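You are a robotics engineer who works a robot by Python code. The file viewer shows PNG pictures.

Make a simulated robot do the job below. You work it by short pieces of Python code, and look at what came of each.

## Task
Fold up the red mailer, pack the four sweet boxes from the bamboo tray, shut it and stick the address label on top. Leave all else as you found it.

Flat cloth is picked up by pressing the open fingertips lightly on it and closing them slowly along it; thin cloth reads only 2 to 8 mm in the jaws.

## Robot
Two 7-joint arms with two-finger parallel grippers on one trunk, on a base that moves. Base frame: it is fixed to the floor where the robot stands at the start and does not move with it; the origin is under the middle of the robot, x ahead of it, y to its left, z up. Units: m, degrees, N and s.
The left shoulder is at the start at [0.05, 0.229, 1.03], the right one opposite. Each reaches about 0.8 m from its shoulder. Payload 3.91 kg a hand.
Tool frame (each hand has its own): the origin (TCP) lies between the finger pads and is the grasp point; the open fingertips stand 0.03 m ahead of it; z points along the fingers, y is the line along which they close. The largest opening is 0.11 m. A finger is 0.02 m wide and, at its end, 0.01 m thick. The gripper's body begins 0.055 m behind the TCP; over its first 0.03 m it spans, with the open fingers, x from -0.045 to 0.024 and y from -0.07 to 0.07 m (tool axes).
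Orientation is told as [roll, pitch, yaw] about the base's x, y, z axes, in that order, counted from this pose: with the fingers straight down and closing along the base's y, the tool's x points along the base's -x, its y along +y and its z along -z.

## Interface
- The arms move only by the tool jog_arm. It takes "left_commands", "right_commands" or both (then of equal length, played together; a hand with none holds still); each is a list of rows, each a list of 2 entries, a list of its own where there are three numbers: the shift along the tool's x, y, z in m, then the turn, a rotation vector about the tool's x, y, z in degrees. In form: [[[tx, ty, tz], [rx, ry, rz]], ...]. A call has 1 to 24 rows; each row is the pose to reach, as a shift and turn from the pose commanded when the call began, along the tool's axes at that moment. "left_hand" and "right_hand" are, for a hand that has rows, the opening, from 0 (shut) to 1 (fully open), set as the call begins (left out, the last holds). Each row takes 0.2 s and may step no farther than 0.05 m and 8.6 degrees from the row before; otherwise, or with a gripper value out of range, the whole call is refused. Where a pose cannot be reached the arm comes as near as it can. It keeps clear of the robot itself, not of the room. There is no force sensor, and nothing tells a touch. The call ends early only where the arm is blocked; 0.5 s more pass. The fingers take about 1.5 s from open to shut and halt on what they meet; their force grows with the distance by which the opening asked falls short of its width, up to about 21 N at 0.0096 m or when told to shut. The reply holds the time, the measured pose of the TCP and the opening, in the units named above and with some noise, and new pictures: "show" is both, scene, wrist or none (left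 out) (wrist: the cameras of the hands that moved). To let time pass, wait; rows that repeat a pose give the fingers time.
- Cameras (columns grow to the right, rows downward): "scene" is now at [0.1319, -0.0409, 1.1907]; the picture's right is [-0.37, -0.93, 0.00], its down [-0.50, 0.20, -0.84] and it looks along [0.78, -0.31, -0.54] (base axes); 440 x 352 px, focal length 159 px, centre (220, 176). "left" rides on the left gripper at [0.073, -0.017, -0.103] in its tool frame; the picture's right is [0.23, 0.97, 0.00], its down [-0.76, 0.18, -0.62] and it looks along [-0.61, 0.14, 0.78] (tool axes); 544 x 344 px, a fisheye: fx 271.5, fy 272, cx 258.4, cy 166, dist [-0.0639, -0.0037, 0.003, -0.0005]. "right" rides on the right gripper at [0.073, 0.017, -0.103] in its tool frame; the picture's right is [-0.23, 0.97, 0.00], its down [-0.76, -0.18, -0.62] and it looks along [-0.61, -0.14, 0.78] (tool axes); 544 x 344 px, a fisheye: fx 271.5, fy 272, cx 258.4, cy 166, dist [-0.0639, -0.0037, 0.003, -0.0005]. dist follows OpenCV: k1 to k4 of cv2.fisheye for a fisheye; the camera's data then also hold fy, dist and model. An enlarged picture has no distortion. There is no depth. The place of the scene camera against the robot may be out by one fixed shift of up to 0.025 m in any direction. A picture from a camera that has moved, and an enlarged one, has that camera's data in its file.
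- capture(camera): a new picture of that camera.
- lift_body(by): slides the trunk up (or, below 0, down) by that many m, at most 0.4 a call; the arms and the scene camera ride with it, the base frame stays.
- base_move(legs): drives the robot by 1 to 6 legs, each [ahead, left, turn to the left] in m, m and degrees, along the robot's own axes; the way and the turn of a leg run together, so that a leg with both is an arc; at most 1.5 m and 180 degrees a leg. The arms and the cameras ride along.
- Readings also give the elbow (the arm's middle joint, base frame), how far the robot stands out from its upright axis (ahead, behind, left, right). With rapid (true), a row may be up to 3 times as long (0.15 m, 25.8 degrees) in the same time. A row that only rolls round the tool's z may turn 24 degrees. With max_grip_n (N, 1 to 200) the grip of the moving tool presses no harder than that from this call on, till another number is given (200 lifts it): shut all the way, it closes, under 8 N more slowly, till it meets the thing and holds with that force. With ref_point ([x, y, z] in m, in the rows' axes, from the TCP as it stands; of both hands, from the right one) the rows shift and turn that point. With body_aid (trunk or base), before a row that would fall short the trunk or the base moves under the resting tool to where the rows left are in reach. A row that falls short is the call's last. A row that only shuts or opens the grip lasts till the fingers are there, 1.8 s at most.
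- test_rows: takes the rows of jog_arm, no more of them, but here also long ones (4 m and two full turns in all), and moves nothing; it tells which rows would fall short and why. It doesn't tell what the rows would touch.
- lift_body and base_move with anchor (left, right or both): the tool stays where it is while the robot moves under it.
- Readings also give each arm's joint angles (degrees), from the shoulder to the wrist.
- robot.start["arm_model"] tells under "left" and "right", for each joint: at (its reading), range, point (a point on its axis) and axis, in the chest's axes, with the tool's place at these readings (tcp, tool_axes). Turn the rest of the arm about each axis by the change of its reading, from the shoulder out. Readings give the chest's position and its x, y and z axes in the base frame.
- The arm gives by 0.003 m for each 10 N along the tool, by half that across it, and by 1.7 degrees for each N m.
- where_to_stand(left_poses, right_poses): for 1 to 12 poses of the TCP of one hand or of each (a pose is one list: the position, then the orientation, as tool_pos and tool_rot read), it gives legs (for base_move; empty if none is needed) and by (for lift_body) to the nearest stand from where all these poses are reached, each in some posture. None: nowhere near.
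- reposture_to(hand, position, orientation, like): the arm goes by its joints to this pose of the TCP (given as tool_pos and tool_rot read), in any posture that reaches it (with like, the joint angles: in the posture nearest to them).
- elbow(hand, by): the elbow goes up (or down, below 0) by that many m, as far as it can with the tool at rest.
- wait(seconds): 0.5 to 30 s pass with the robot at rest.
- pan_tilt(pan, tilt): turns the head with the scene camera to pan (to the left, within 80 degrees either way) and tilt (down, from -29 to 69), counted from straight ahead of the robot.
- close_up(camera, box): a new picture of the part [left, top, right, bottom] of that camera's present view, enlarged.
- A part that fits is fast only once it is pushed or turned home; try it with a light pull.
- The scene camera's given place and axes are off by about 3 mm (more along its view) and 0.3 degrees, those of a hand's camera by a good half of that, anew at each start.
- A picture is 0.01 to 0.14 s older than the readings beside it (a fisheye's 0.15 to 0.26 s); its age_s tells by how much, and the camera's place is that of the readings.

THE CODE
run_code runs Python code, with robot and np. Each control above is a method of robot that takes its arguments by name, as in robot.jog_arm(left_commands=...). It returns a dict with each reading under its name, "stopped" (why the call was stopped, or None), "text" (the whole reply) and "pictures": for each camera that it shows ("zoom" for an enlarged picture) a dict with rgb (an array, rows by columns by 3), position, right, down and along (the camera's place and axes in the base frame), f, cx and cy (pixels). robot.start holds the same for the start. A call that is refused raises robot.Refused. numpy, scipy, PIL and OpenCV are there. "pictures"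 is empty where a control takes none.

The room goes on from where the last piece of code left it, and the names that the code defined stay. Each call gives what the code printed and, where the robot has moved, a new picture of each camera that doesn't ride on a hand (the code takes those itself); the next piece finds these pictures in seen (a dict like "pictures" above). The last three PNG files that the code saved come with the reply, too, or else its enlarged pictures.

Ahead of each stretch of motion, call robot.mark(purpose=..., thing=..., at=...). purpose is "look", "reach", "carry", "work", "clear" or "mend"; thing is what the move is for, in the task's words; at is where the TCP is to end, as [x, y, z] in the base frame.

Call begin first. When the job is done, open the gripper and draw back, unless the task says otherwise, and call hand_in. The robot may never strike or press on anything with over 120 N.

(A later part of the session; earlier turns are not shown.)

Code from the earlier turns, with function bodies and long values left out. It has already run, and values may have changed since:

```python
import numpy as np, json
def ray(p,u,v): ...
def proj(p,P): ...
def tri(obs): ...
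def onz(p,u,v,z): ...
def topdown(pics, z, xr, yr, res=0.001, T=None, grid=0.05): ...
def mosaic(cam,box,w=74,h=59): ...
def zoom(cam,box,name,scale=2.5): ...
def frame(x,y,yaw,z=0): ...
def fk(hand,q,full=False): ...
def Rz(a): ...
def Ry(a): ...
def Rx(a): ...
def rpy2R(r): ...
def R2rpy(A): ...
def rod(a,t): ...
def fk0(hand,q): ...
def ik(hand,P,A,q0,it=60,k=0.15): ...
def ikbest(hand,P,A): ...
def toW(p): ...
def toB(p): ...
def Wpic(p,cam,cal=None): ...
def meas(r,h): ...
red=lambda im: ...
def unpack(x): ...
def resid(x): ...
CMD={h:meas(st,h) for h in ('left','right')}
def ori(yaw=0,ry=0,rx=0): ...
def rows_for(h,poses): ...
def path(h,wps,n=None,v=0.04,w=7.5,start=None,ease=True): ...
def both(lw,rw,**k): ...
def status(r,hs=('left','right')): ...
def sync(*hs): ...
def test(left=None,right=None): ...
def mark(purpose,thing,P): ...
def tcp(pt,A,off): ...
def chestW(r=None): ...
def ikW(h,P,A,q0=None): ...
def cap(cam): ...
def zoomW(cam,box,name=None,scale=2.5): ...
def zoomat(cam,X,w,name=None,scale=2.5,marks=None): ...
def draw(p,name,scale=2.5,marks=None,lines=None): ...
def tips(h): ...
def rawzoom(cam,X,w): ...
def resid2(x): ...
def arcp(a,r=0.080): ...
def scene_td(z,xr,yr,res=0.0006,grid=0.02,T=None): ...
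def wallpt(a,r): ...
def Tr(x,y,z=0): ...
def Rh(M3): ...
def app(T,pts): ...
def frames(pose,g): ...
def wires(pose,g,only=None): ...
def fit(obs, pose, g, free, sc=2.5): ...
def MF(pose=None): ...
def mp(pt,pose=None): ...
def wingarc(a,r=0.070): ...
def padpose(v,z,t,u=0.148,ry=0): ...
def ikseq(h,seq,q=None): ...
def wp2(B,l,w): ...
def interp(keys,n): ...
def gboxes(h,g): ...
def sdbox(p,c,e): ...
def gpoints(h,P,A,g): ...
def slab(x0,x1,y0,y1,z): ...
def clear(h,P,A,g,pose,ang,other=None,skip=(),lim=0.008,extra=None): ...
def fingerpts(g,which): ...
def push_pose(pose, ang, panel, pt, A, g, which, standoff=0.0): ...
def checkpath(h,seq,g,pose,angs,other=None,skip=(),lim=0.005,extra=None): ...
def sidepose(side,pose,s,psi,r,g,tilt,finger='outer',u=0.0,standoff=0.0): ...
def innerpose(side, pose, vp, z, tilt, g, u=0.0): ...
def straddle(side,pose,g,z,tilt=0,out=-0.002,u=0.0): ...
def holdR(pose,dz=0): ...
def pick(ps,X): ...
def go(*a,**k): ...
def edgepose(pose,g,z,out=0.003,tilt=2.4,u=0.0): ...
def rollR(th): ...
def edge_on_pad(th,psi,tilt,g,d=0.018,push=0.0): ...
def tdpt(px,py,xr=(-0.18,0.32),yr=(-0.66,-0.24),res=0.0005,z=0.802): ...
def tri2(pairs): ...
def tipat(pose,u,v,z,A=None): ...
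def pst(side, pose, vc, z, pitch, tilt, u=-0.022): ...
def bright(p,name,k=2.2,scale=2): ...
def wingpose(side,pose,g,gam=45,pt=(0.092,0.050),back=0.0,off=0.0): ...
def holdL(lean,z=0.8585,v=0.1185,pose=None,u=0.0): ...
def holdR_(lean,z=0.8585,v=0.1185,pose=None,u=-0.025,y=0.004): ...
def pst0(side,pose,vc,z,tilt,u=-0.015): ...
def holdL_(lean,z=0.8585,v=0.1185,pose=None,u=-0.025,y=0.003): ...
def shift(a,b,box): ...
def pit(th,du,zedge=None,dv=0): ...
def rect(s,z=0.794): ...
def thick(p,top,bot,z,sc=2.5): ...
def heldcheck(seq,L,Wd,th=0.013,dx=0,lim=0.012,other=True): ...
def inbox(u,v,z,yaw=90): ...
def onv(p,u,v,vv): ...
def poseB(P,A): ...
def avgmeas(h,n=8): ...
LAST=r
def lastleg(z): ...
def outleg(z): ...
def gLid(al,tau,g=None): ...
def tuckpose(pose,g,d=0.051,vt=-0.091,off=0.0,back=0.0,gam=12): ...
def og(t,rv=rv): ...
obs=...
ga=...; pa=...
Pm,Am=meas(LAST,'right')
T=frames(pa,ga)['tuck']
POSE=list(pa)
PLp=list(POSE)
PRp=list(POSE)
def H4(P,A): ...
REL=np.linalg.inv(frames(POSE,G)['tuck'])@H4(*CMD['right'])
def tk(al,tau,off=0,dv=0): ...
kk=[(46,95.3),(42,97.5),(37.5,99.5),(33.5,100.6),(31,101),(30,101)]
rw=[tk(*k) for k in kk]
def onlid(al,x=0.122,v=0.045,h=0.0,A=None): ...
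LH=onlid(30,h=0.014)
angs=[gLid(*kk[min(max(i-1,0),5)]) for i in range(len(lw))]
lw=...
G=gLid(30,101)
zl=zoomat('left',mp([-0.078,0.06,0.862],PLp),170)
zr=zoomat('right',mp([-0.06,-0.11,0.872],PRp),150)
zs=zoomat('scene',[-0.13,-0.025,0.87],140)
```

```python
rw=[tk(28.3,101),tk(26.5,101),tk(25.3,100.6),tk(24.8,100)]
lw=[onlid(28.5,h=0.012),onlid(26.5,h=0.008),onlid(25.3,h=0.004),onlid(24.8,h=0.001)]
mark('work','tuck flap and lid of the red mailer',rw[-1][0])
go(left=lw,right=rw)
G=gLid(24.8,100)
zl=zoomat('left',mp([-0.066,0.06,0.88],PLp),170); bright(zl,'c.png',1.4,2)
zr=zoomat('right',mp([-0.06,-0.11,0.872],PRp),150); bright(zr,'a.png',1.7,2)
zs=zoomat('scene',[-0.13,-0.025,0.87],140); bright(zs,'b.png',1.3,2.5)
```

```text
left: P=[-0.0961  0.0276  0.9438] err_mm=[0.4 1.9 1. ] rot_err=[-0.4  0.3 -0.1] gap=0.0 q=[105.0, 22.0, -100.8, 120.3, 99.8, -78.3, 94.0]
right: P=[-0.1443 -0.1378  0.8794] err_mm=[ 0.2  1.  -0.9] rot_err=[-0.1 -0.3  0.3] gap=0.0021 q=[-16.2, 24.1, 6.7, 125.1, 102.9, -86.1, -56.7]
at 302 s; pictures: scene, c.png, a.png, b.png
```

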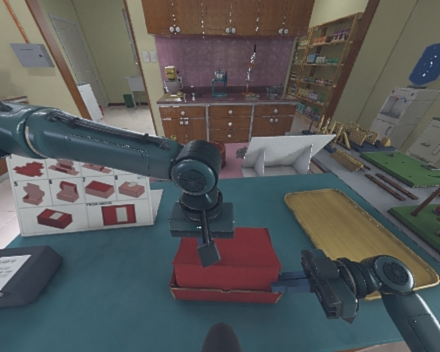

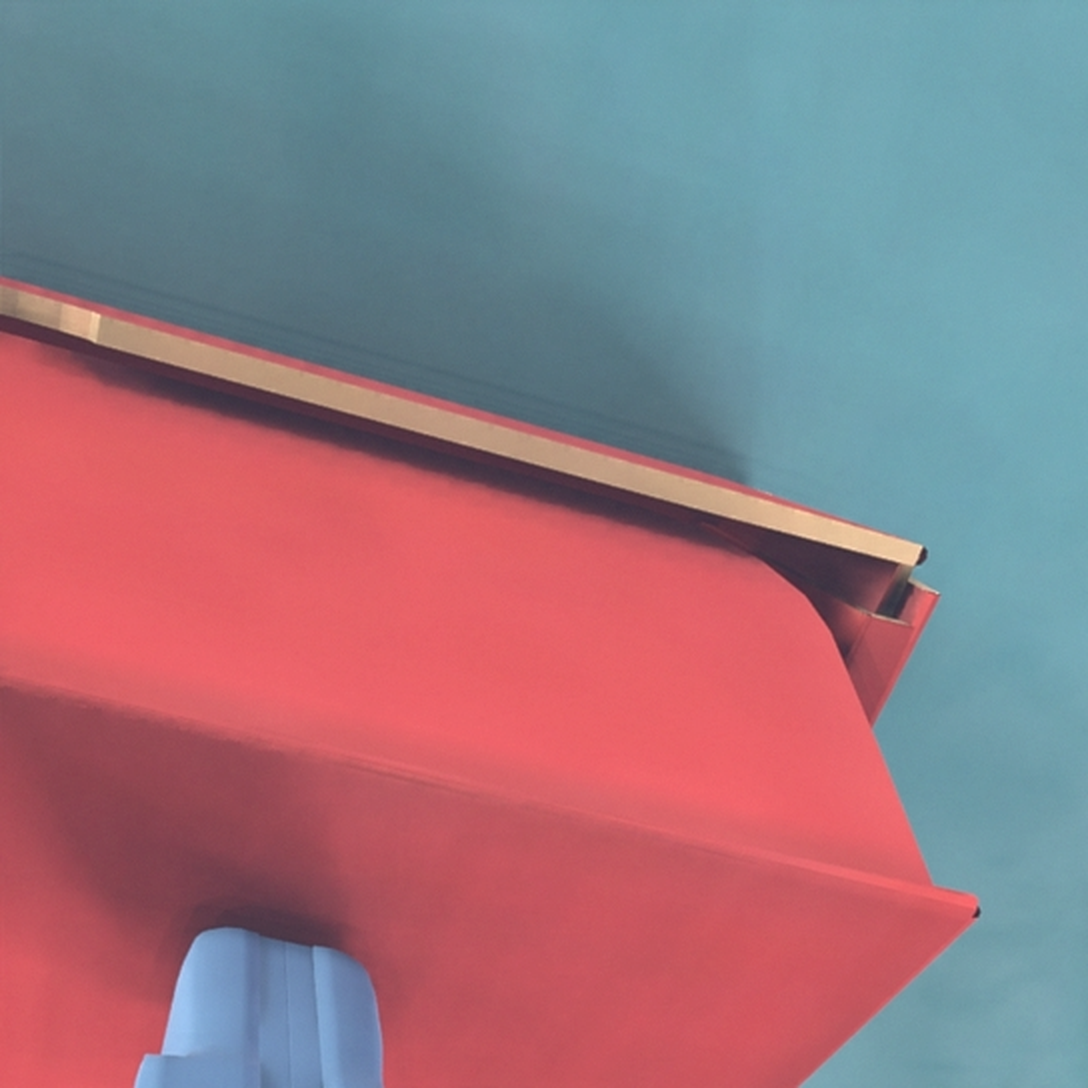

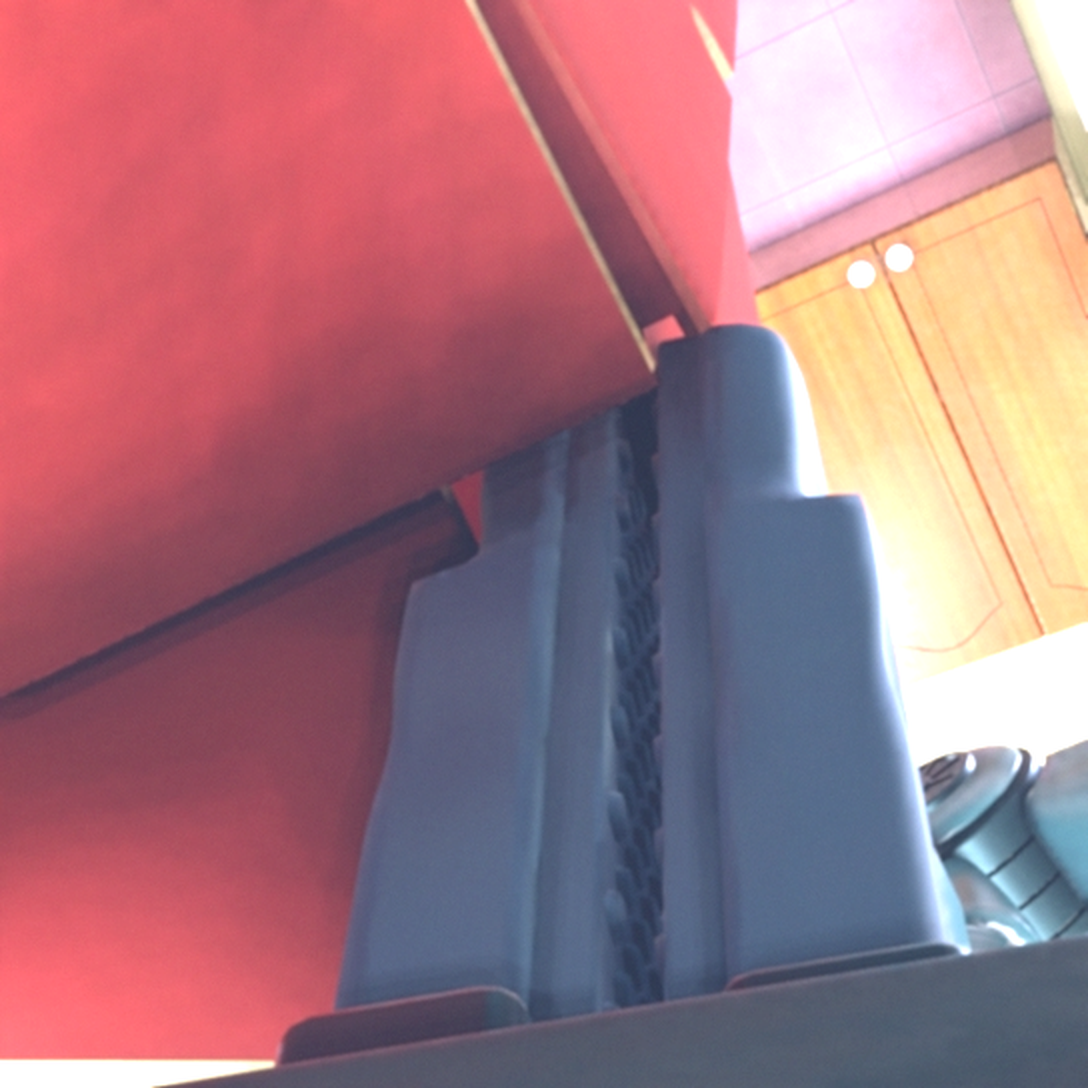

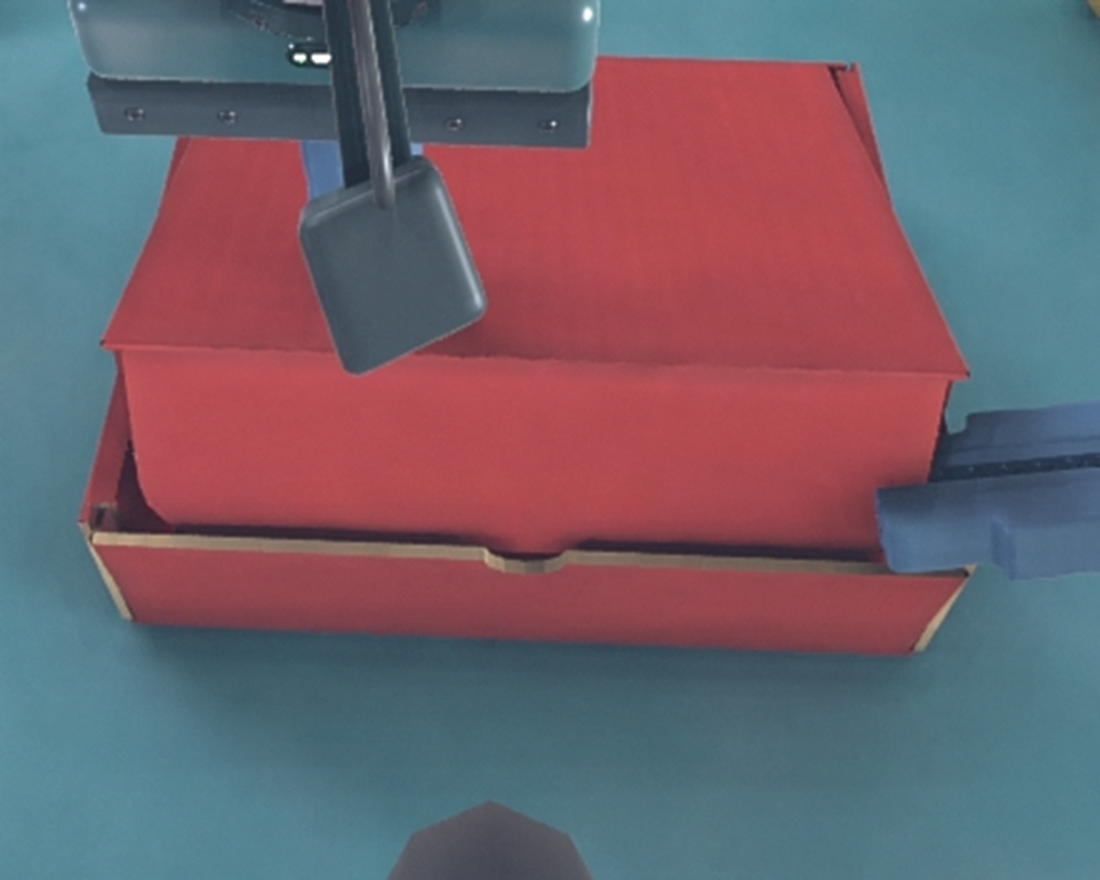

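```python
Pr,Ar=CMD['right']; T=frames(POSE,G)['tuck']; nout=-T[:3,2]; dd=T[:3,0]; vv=T[:3,1]
r1=[(Pr+0.0032*nout,Ar)]
r2=[(Pr+0.0034*nout-0.008*vv-0.0015*dd,Ar),(Pr+0.004*nout-0.022*vv-0.0035*dd,Ar),(Pr+0.005*nout-0.045*vv-0.008*dd,Ar),(Pr+0.005*nout-0.062*vv-0.012*dd,Ar)]
mark('clear','tuck flap of the red mailer lid',r2[-1][0])
go(left=[onlid(24.8,h=-0.001)],right=r1,rh=0.006/0.11,quiet=True)
go(right=r2)
zl=zoomat('left',mp([-0.066,0.06,0.88],PLp),170); bright(zl,'c.png',1.4,1.5)
zs=zoomat('scene',[-0.13,-0.025,0.87],150); bright(zs,'b.png',1.3,2.5)
```

```text
right: P=[-0.1493 -0.1993  0.8912] err_mm=[-1.   1.4 -2. ] rot_err=[-0.1 -0.2  0.3] gap=0.0058 q=[-18.5, 29.2, 16.9, 122.2, 112.6, -91.7, -58.9]
at 304 s; pictures: scene, c.png, b.png
```

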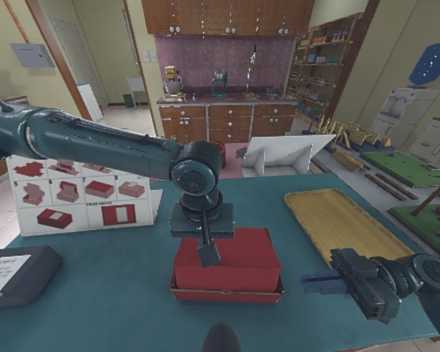

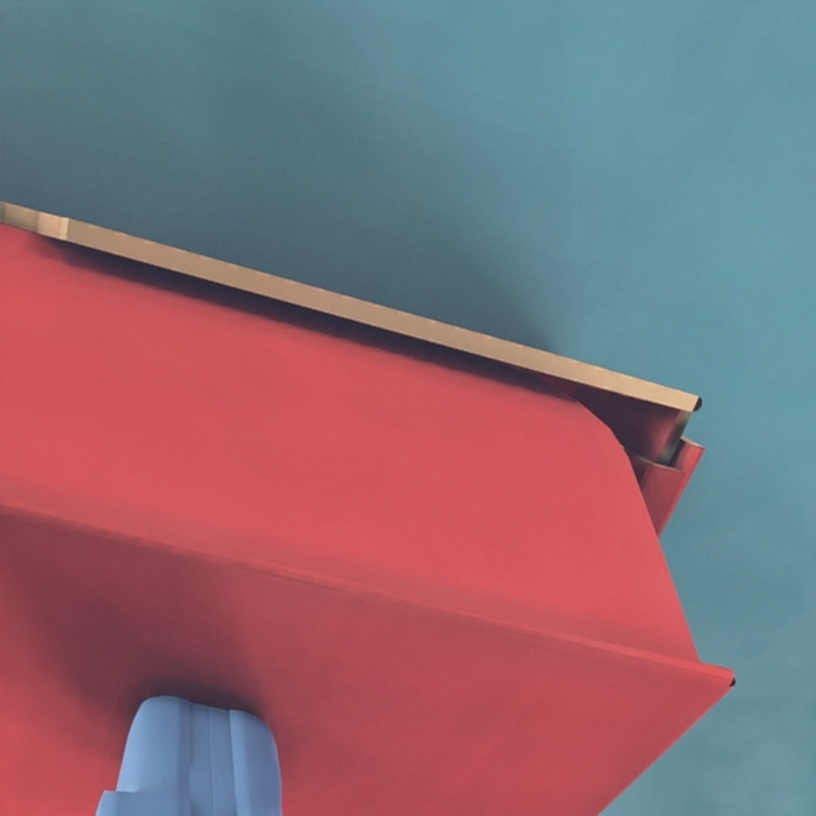

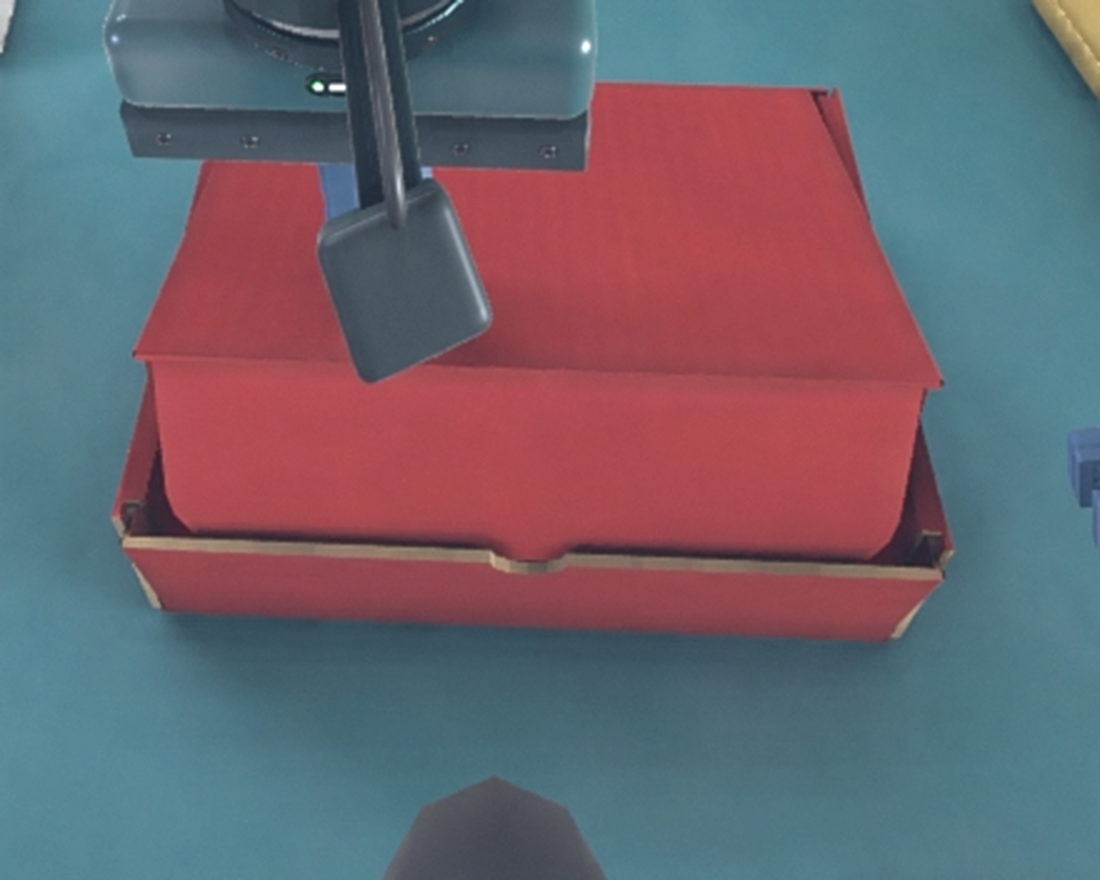

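```python
lw=[onlid(a,h=h) for a,h in ((22.5,-0.001),(18.5,-0.001),(14,-0.001),(9.5,-0.001),(5.5,-0.001),(2.2,-0.001),(0.3,-0.001),(-0.8,-0.0015))]
mark('work','lid of the red mailer',lw[-1][0])
go(left=lw)
G=gLid(-0.5,90)
zl=zoomat('left',mp([-0.06,0.06,0.86],PLp),260); bright(zl,'c.png',1.3,2)
zr=cap('right'); bright(zr,'a.png',1.4,2)
zs=zoomat('scene',[-0.10,-0.025,0.85],150); bright(zs,'b.png',1.3,2.5)
```

```text
left: P=[-0.1087  0.027   0.8887] err_mm=[-0.3  1.   1.1] rot_err=[-0.4  0.3 -0.1] gap=0.0 q=[100.5, 20.2, -106.9, 122.0, 91.6, -73.1, 98.2]
at 306 s; pictures: scene, c.png, a.png, b.png
```

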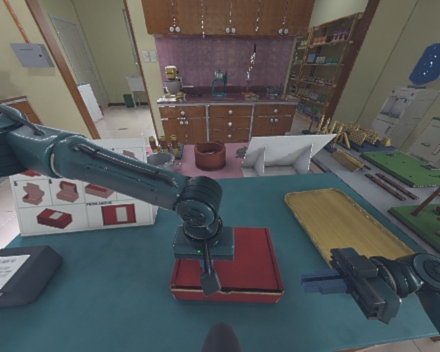

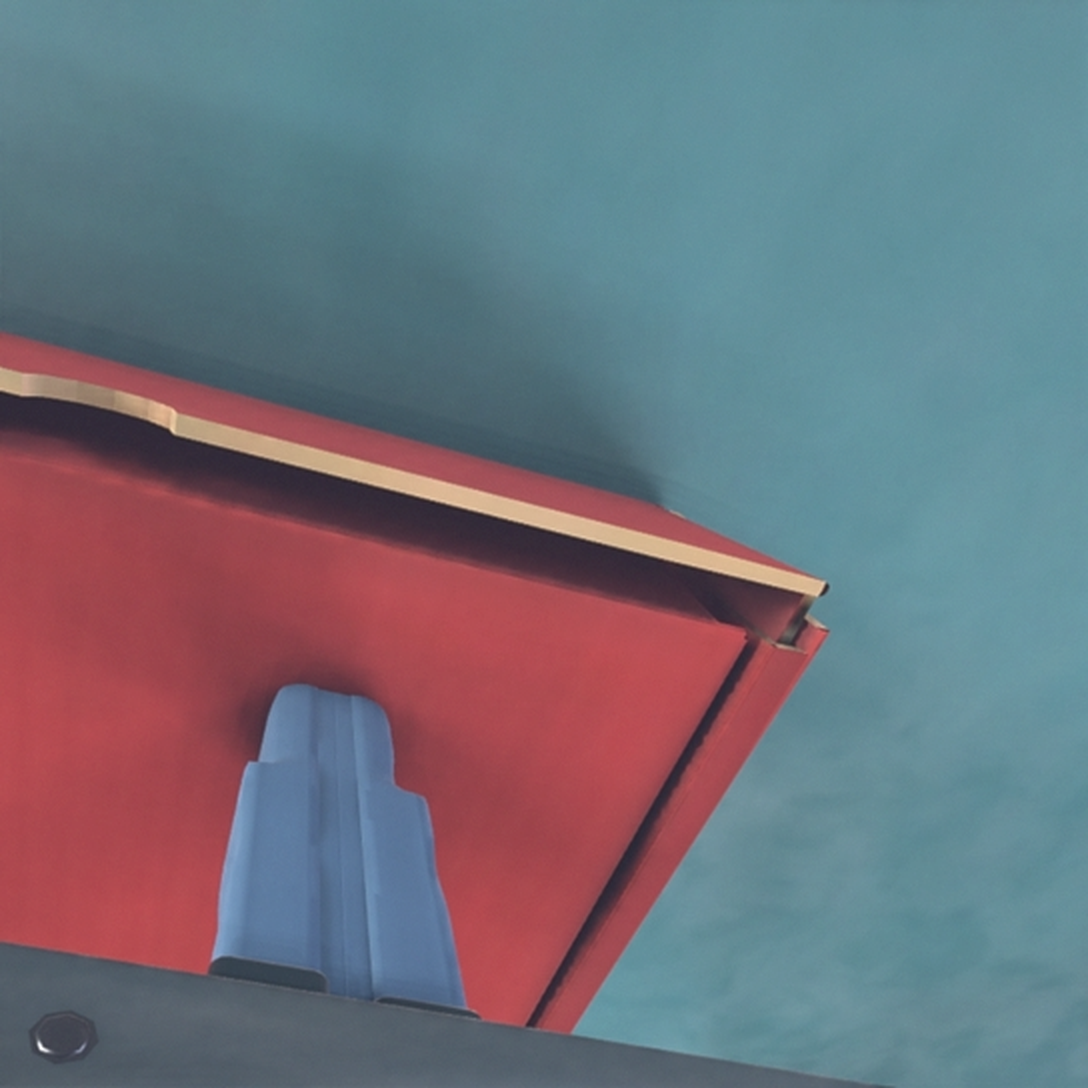

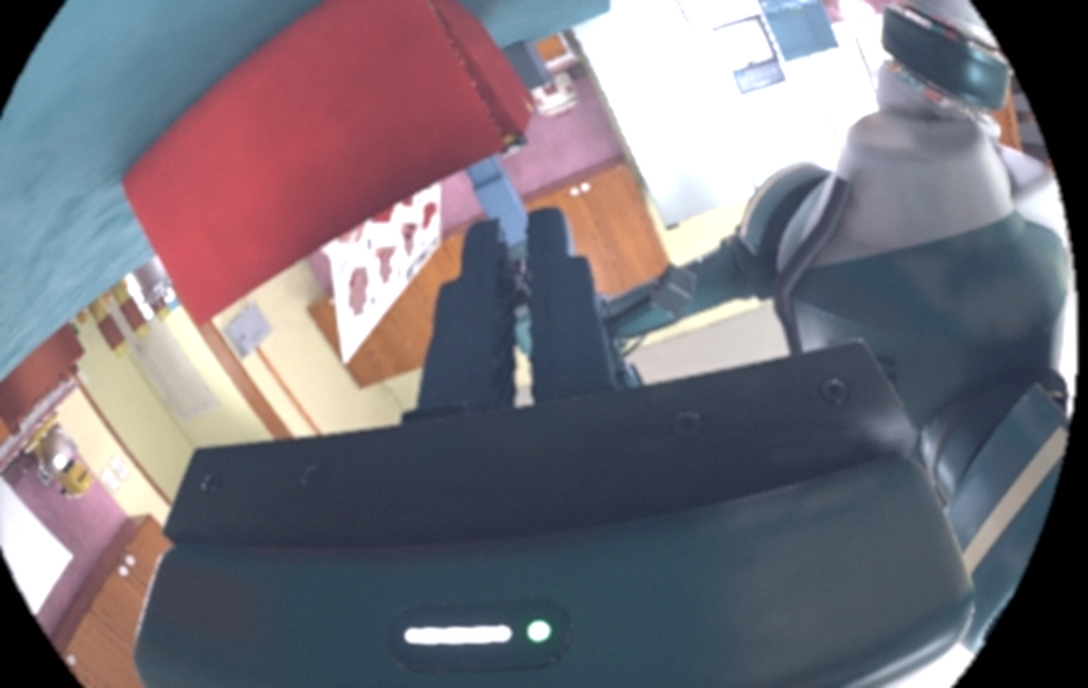

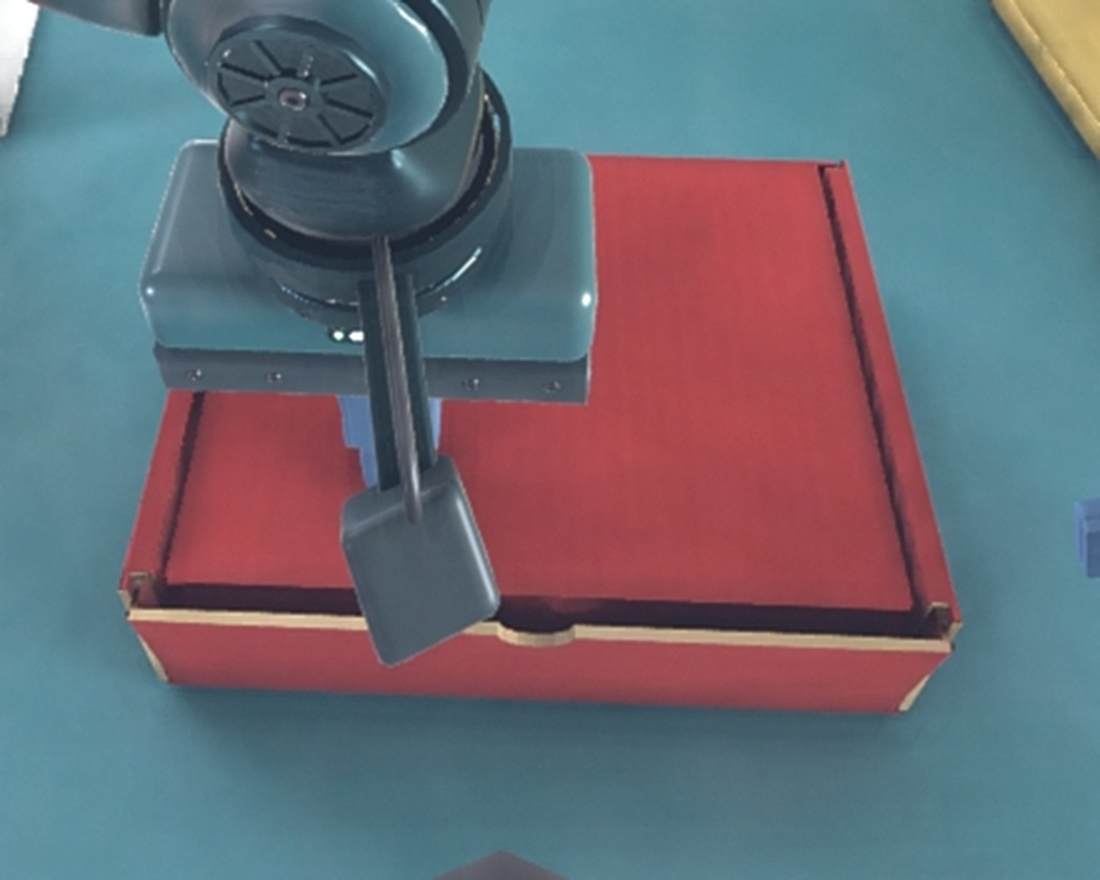

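```python
z1=zoomat('scene',mp([-0.075,0.116,0.86],POSE),26); bright(z1,'a.png',1.4,2.5)
z2=zoomat('scene',mp([-0.075,-0.116,0.86],POSE),26); bright(z2,'b.png',1.4,2.5)
z3=zoomat('left',mp([-0.075,0.114,0.86],POSE),60); bright(z3,'c.png',1.5,2)
obs=[(zs,'lid',(0.151,0.1115,0),(166,583)),(zs,'lid',(0.151,-0.1115,0),(911,610)),(zs,'lid',(0,-0.1115,-0.0013),(819,163)),(zs,'sL',(-0.0785,0.08,-0.0013),(119,590)),(zs,'sR',(-0.0785,-0.08,-0.0013),(962,622)),(zs,'sR',(0.0785,-0.08,-0.0013),(847,162)),(zs,'F',(-0.0785,0.1175,-0.0013),(131,619)),(zs,'F',(-0.0785,-0.1175,-0.0013),(950,651)),(zs,'F',(0,0.1185,-0.0013),(170,683)),(zs,'F',(0,-0.1185,-0.0013),(899,713)),
(zl,'lid',(0.151,0.1115,-0.001),(748,630),2),(zl,'F',(-0.0785,0.1175,0),(824,587),2),(zl,'sL',(-0.0785,0.08,-0.0013),(829,630),2)]
p,g=fit(obs,POSE,G,['x','y','yaw','F','B','lid']); print(180-g['B']-g['lid'])
```

```text
fit [-0.0726 -0.0213 -1.8905] {'F': 84.6, 'B': 89.7, 'lid': 92.2} res [-0. -2.  5.  1.  2. -2.  1. -2.  4. -1.  2. -5.  1. -0.  2.  0.  8.  0.
 -5. -0. -1. -1.  2.  1. 10.  2.]
-1.9676675210624808
at 306 s; pictures: a.png, b.png, c.png
```

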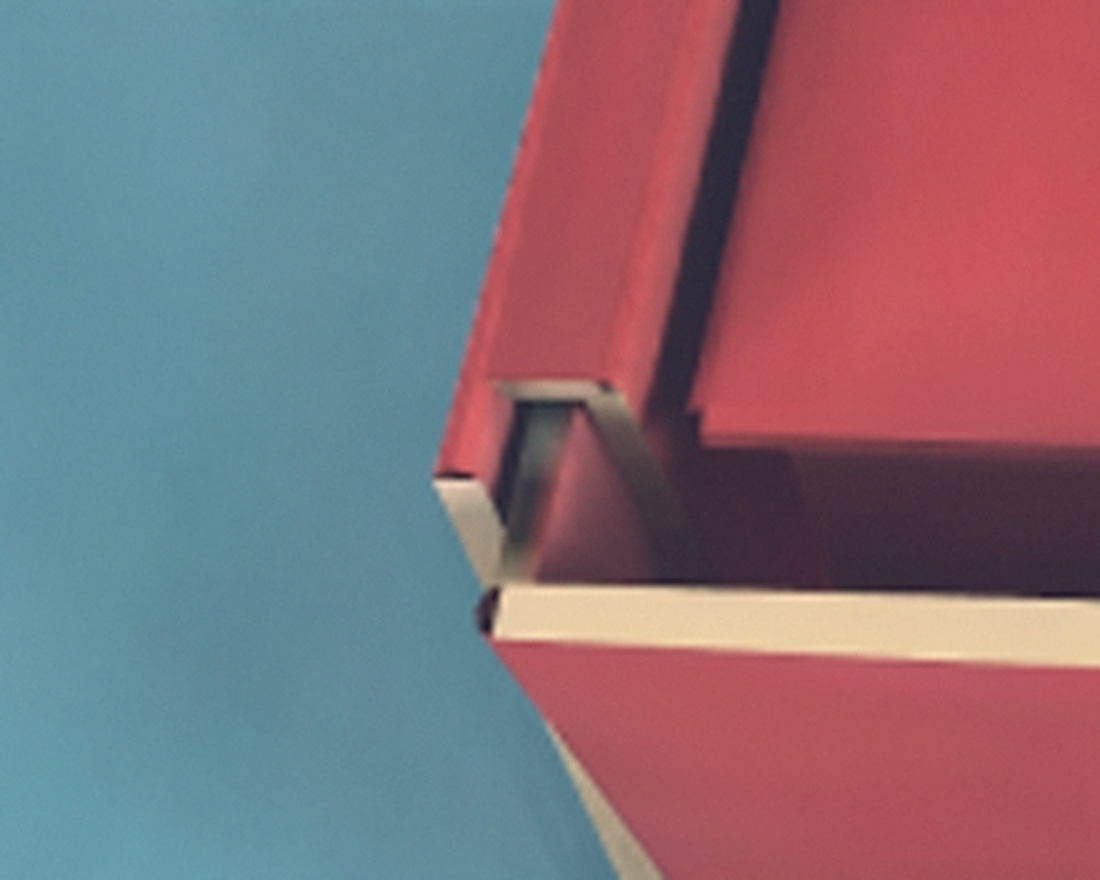

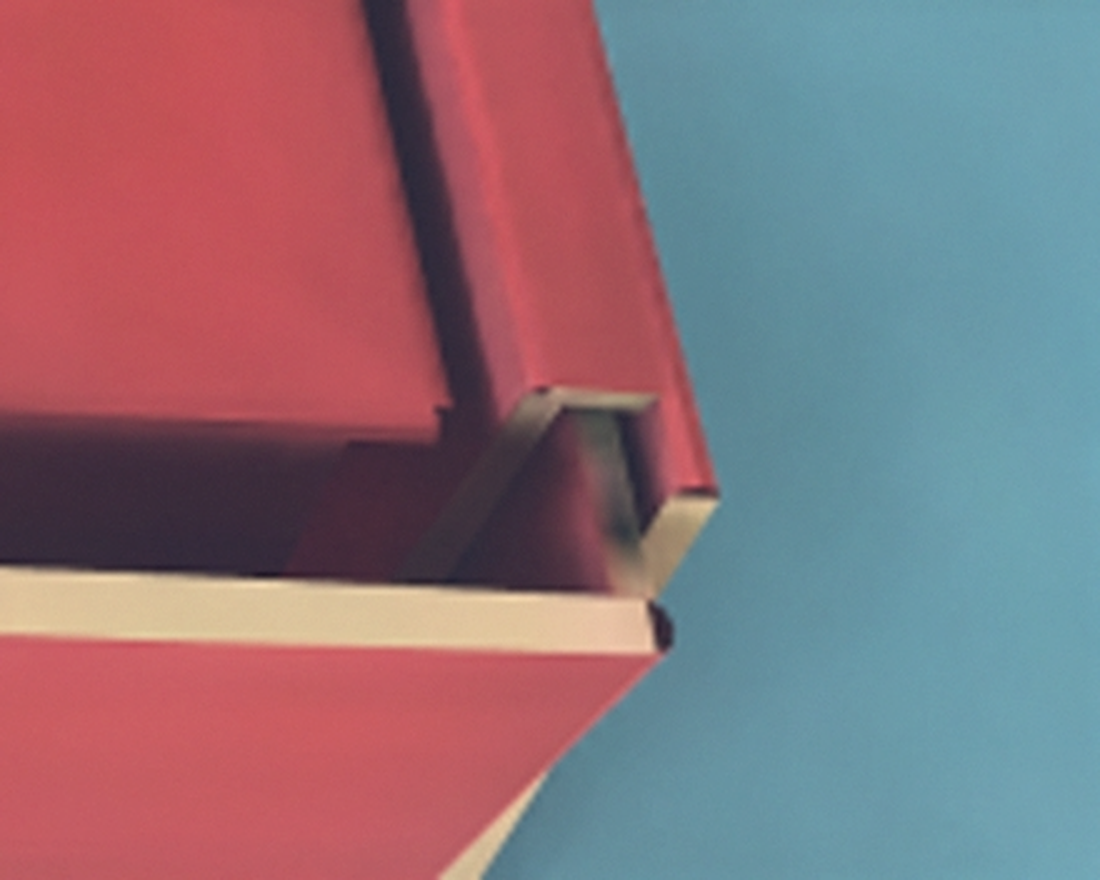

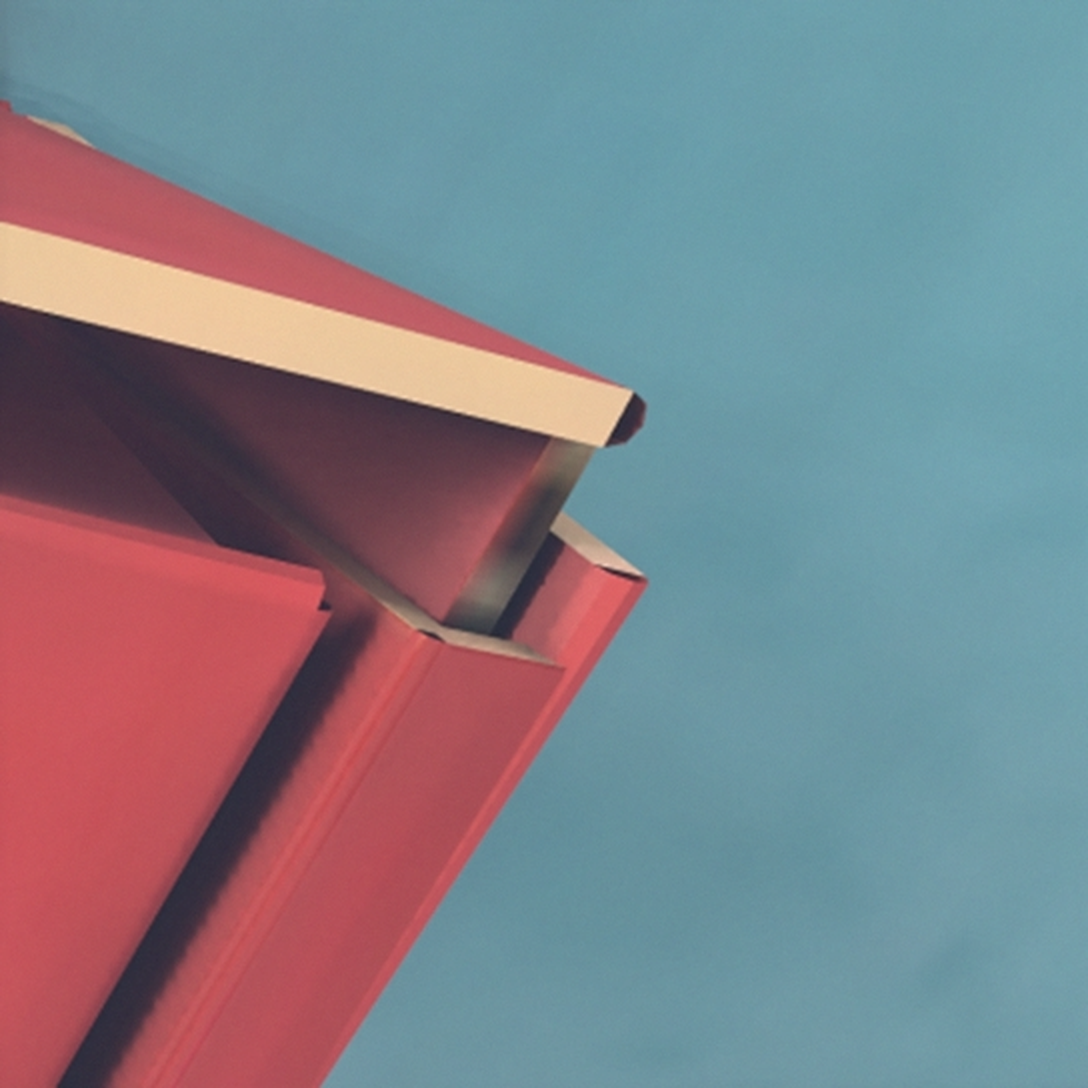

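```python
POSE=list(p); G=dict(g); PLp=list(POSE); PRp=list(POSE)
def side(yaw,tilt,roll=0):
    z=np.array([np.sin(np.radians(yaw))*np.cos(np.radians(tilt)),np.cos(np.radians(yaw))*np.cos(np.radians(tilt)),-np.sin(np.radians(tilt))])
    x=np.array([0,0,-1.0]); x=x-z*(x@z); x/=np.linalg.norm(x); A=np.c_[x,np.cross(z,x),z]
    return Rz(POSE[2])@A@Rz(roll)
As=side(10,27); print(As.round(2),CMD['right'][1].round(2))
sy=1 if As[0,1]>0 else -1
def pushF(u,v=-0.055,z=0.847): return (tcp(mp([u,v,z],POSE),As,[0,sy*(0.003+0.0105),0.026]),As)
rw=path('right',[(np.array([-0.172,-0.165,0.882]),side(5,20,0)),pushF(-0.097,-0.075,0.851),pushF(-0.091)],v=0.03)+[pushF(u) for u in (-0.086,-0.0815,-0.0785,-0.0768)]
checkpath('right',rw,0.006,POSE,G,(*CMD['left'],0),lim=0.008)
test(right=rw); print(len(rw),ikseq('right',rw)[-1])
```

```text
[[-0.09 -0.98  0.18]
 [-0.44  0.21  0.87]
 [-0.89  0.   -0.45]] [[-0.24 -0.97 -0.01]
 [-0.19  0.04  0.98]
 [-0.95  0.24 -0.2 ]]
right 2 ['f-tip/F:0', 'f-tip/eFR:1', 'f-tip/sR:7']
right 5 ['f-mid/F:6']
right 6 ['f-mid/F:2']
right 7 ['f-mid/F:-2', 'f-tip/lid:8', 'f-tip/tuck:8']
right 8 ['f-mid/F:-5', 'f-tip/lid:5', 'f-tip/tuck:5']
right 9 ['f-mid/F:-6', 'f-tip/lid:3', 'f-tip/tuck:3', 'f-car/sR:8']
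TEST 10 every row is in reach
10 (array([ -2.,  67., -39., 142.,  78., -28., -38.]), np.float64(0.0), 2)
at 306 s; pictures: scene
```

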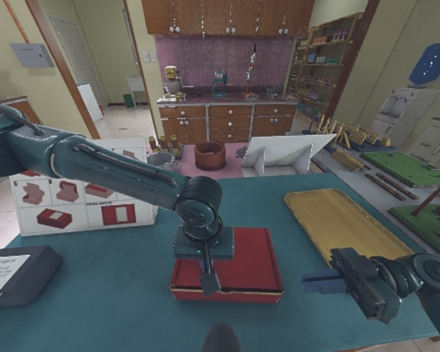

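```python
As=side(8,23)
rw=path('right',[(np.array([-0.174,-0.178,0.881]),side(3,16,-6)),pushF(-0.102,-0.10,0.849),pushF(-0.094,-0.065)],v=0.028)+[pushF(u,-0.065) for u in (-0.0875,-0.0825,-0.0795,-0.0777)]
checkpath('right',rw,0.006,POSE,G,(*CMD['left'],0),lim=0.006)
t=robot.test_rows(right_commands=rows_for('right',rw))['text']; print(t,len(rw),ikseq('right',rw)[-3:]); assert 'every row' in t
Pl,Al=CMD['left']
mark('work','front wall of the red mailer',rw[-1][0])
go(left=[(Pl+[0,0,-0.002],Al)],right=rw)
zs=zoomat('scene',[-0.10,-0.025,0.85],150); bright(zs,'b.png',1.3,2.5)
z3=zoomat('left',mp([-0.075,0.114,0.86],POSE),60); bright(z3,'c.png',1.5,1.5)
```

```text
right 7 ['f-mid/F:2']
right 8 ['f-mid/F:-2', 'f-mid/eFR:2']
right 9 ['f-mid/F:-5', 'f-mid/lid:6', 'f-mid/tuck:6', 'f-mid/eFR:0', 'f-mid/sR:5']
right 10 ['f-mid/F:-6', 'f-mid/lid:4', 'f-mid/tuck:4', 'f-mid/eFR:0', 'f-mid/sR:4']
every row is in reach 11 [(array([-22.,  55., -15., 139.,  91., -41., -58.]), np.float64(0.0), 5), (array([-19.,  59., -20., 139.,  93., -37., -58.]), np.float64(0.0), 5), (array([-16.,  62., -23., 138.,  94., -34., -59.]), np.float64(0.0), 6)]
left: P=[-0.1088  0.027   0.8883] err_mm=[-0.4  1.   2.7] rot_err=[-0.4  0.  -0.1] gap=0.0 q=[100.3, 20.1, -107.1, 122.0, 91.3, -73.1, 98.3]
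right: P=[-0.1708 -0.1039  0.8553] err_mm=[-1.   1.1 -1.9] rot_err=[ 0.1 -0.3  0.6] gap=0.0056 q=[-26.1, 16.3, 4.2, 138.0, 79.0, -81.5, -63.1]
at 309 s; pictures: scene, b.png, c.png
```

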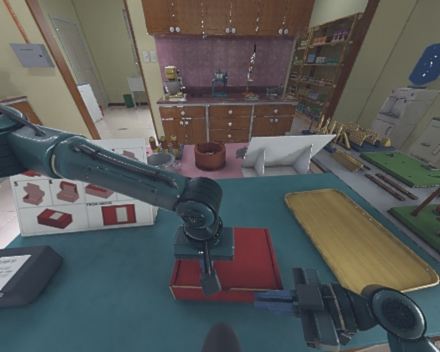

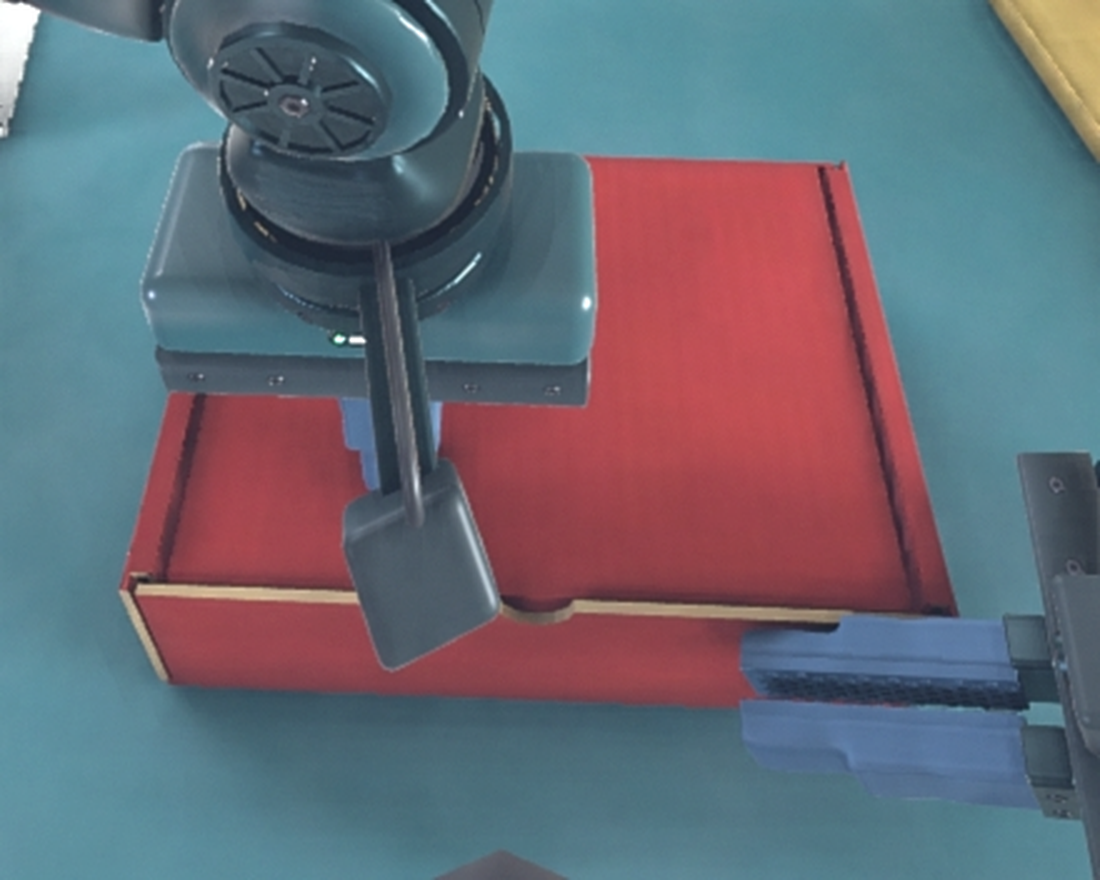

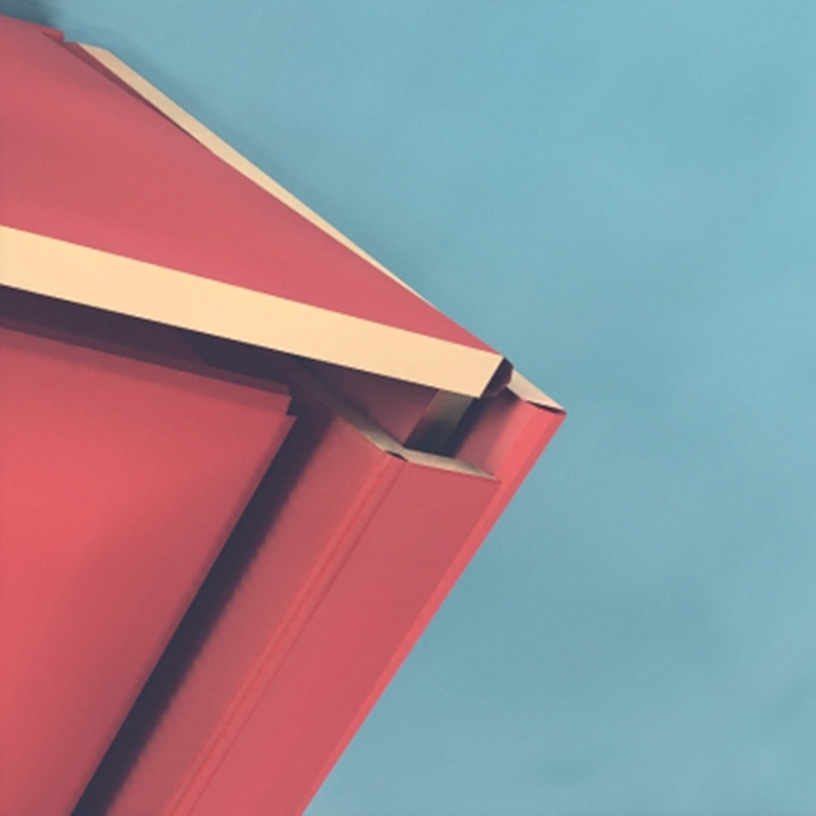

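```python
Pl,Al=CMD['left']
lw=[(Pl+[0,0.002,0.011],Al),(Pl+[0.004,0.03,0.019],Al),holdL_(-1,0.873,0.105,u=-0.022),holdL_(-2,0.868,0.115,u=-0.02),holdL_(-2,0.862,0.1155,u=-0.02),holdL_(-2,0.858,0.1155,u=-0.02),holdL_(-2,0.8555,0.1155,u=-0.02)]
mark('work','red mailer left side wall tabs',lw[-1][0])
go(left=lw)
zs=zoomat('scene',[-0.10,-0.025,0.85],150); bright(zs,'b.png',1.3,2.5)
z3=zoomat('left',mp([-0.055,0.114,0.86],POSE),150); bright(z3,'c.png',1.5,2)
```

```text
left: P=[-0.0905  0.0913  0.8901] err_mm=[-1.5  0.6  4.7] rot_err=[-0.2 -0.1 -0.1] gap=0.0 q=[101.3, 32.1, -109.0, 125.1, 90.6, -75.7, 89.4]
at 310 s; pictures: scene, b.png, c.png
```

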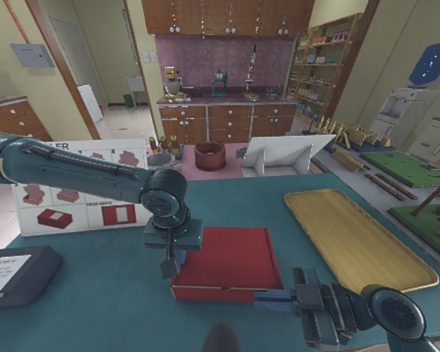

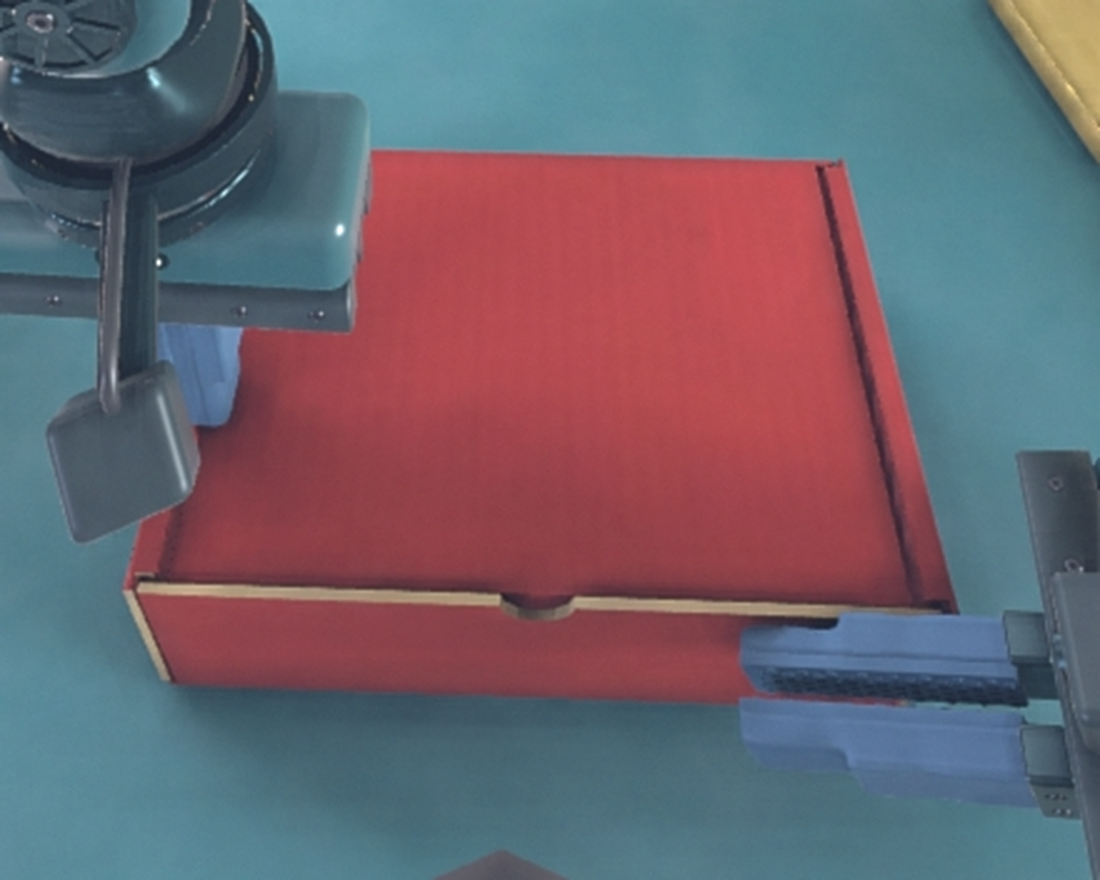

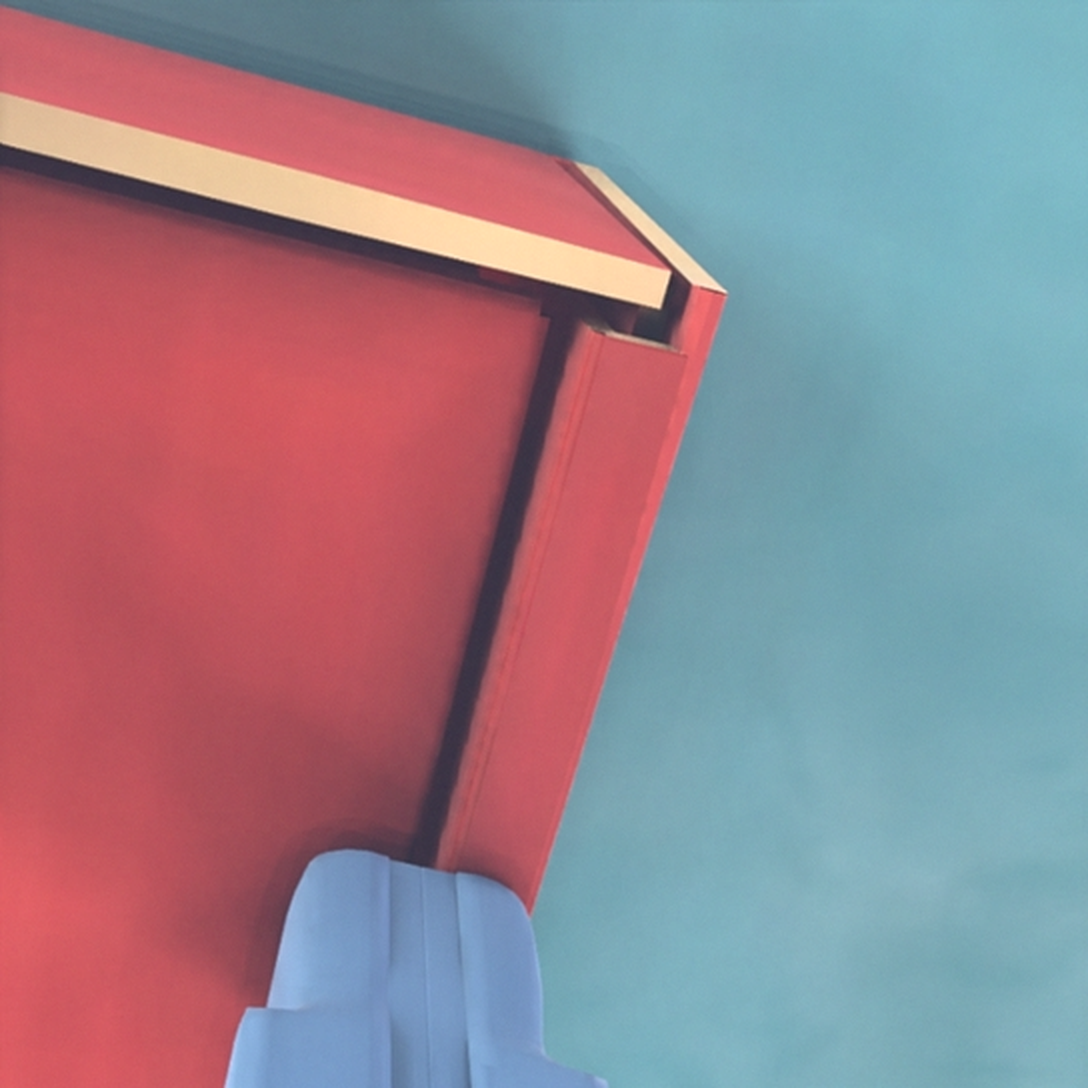

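```python
zc=zoomat('scene',[0.06,0.33,0.84],70,'c.png',2.5)
mark('look','address label',CMD['left'][0])
r=robot.pan_tilt(pan=42,tilt=38); LAST=r
ps=cap('scene'); draw(ps,'a.png',2.5)
zd=zoomat('scene',[-0.12,0.51,0.84],110,'b.png',2.5)
```

```text
at 312 s; pictures: scene, c.png, a.png, b.png
```

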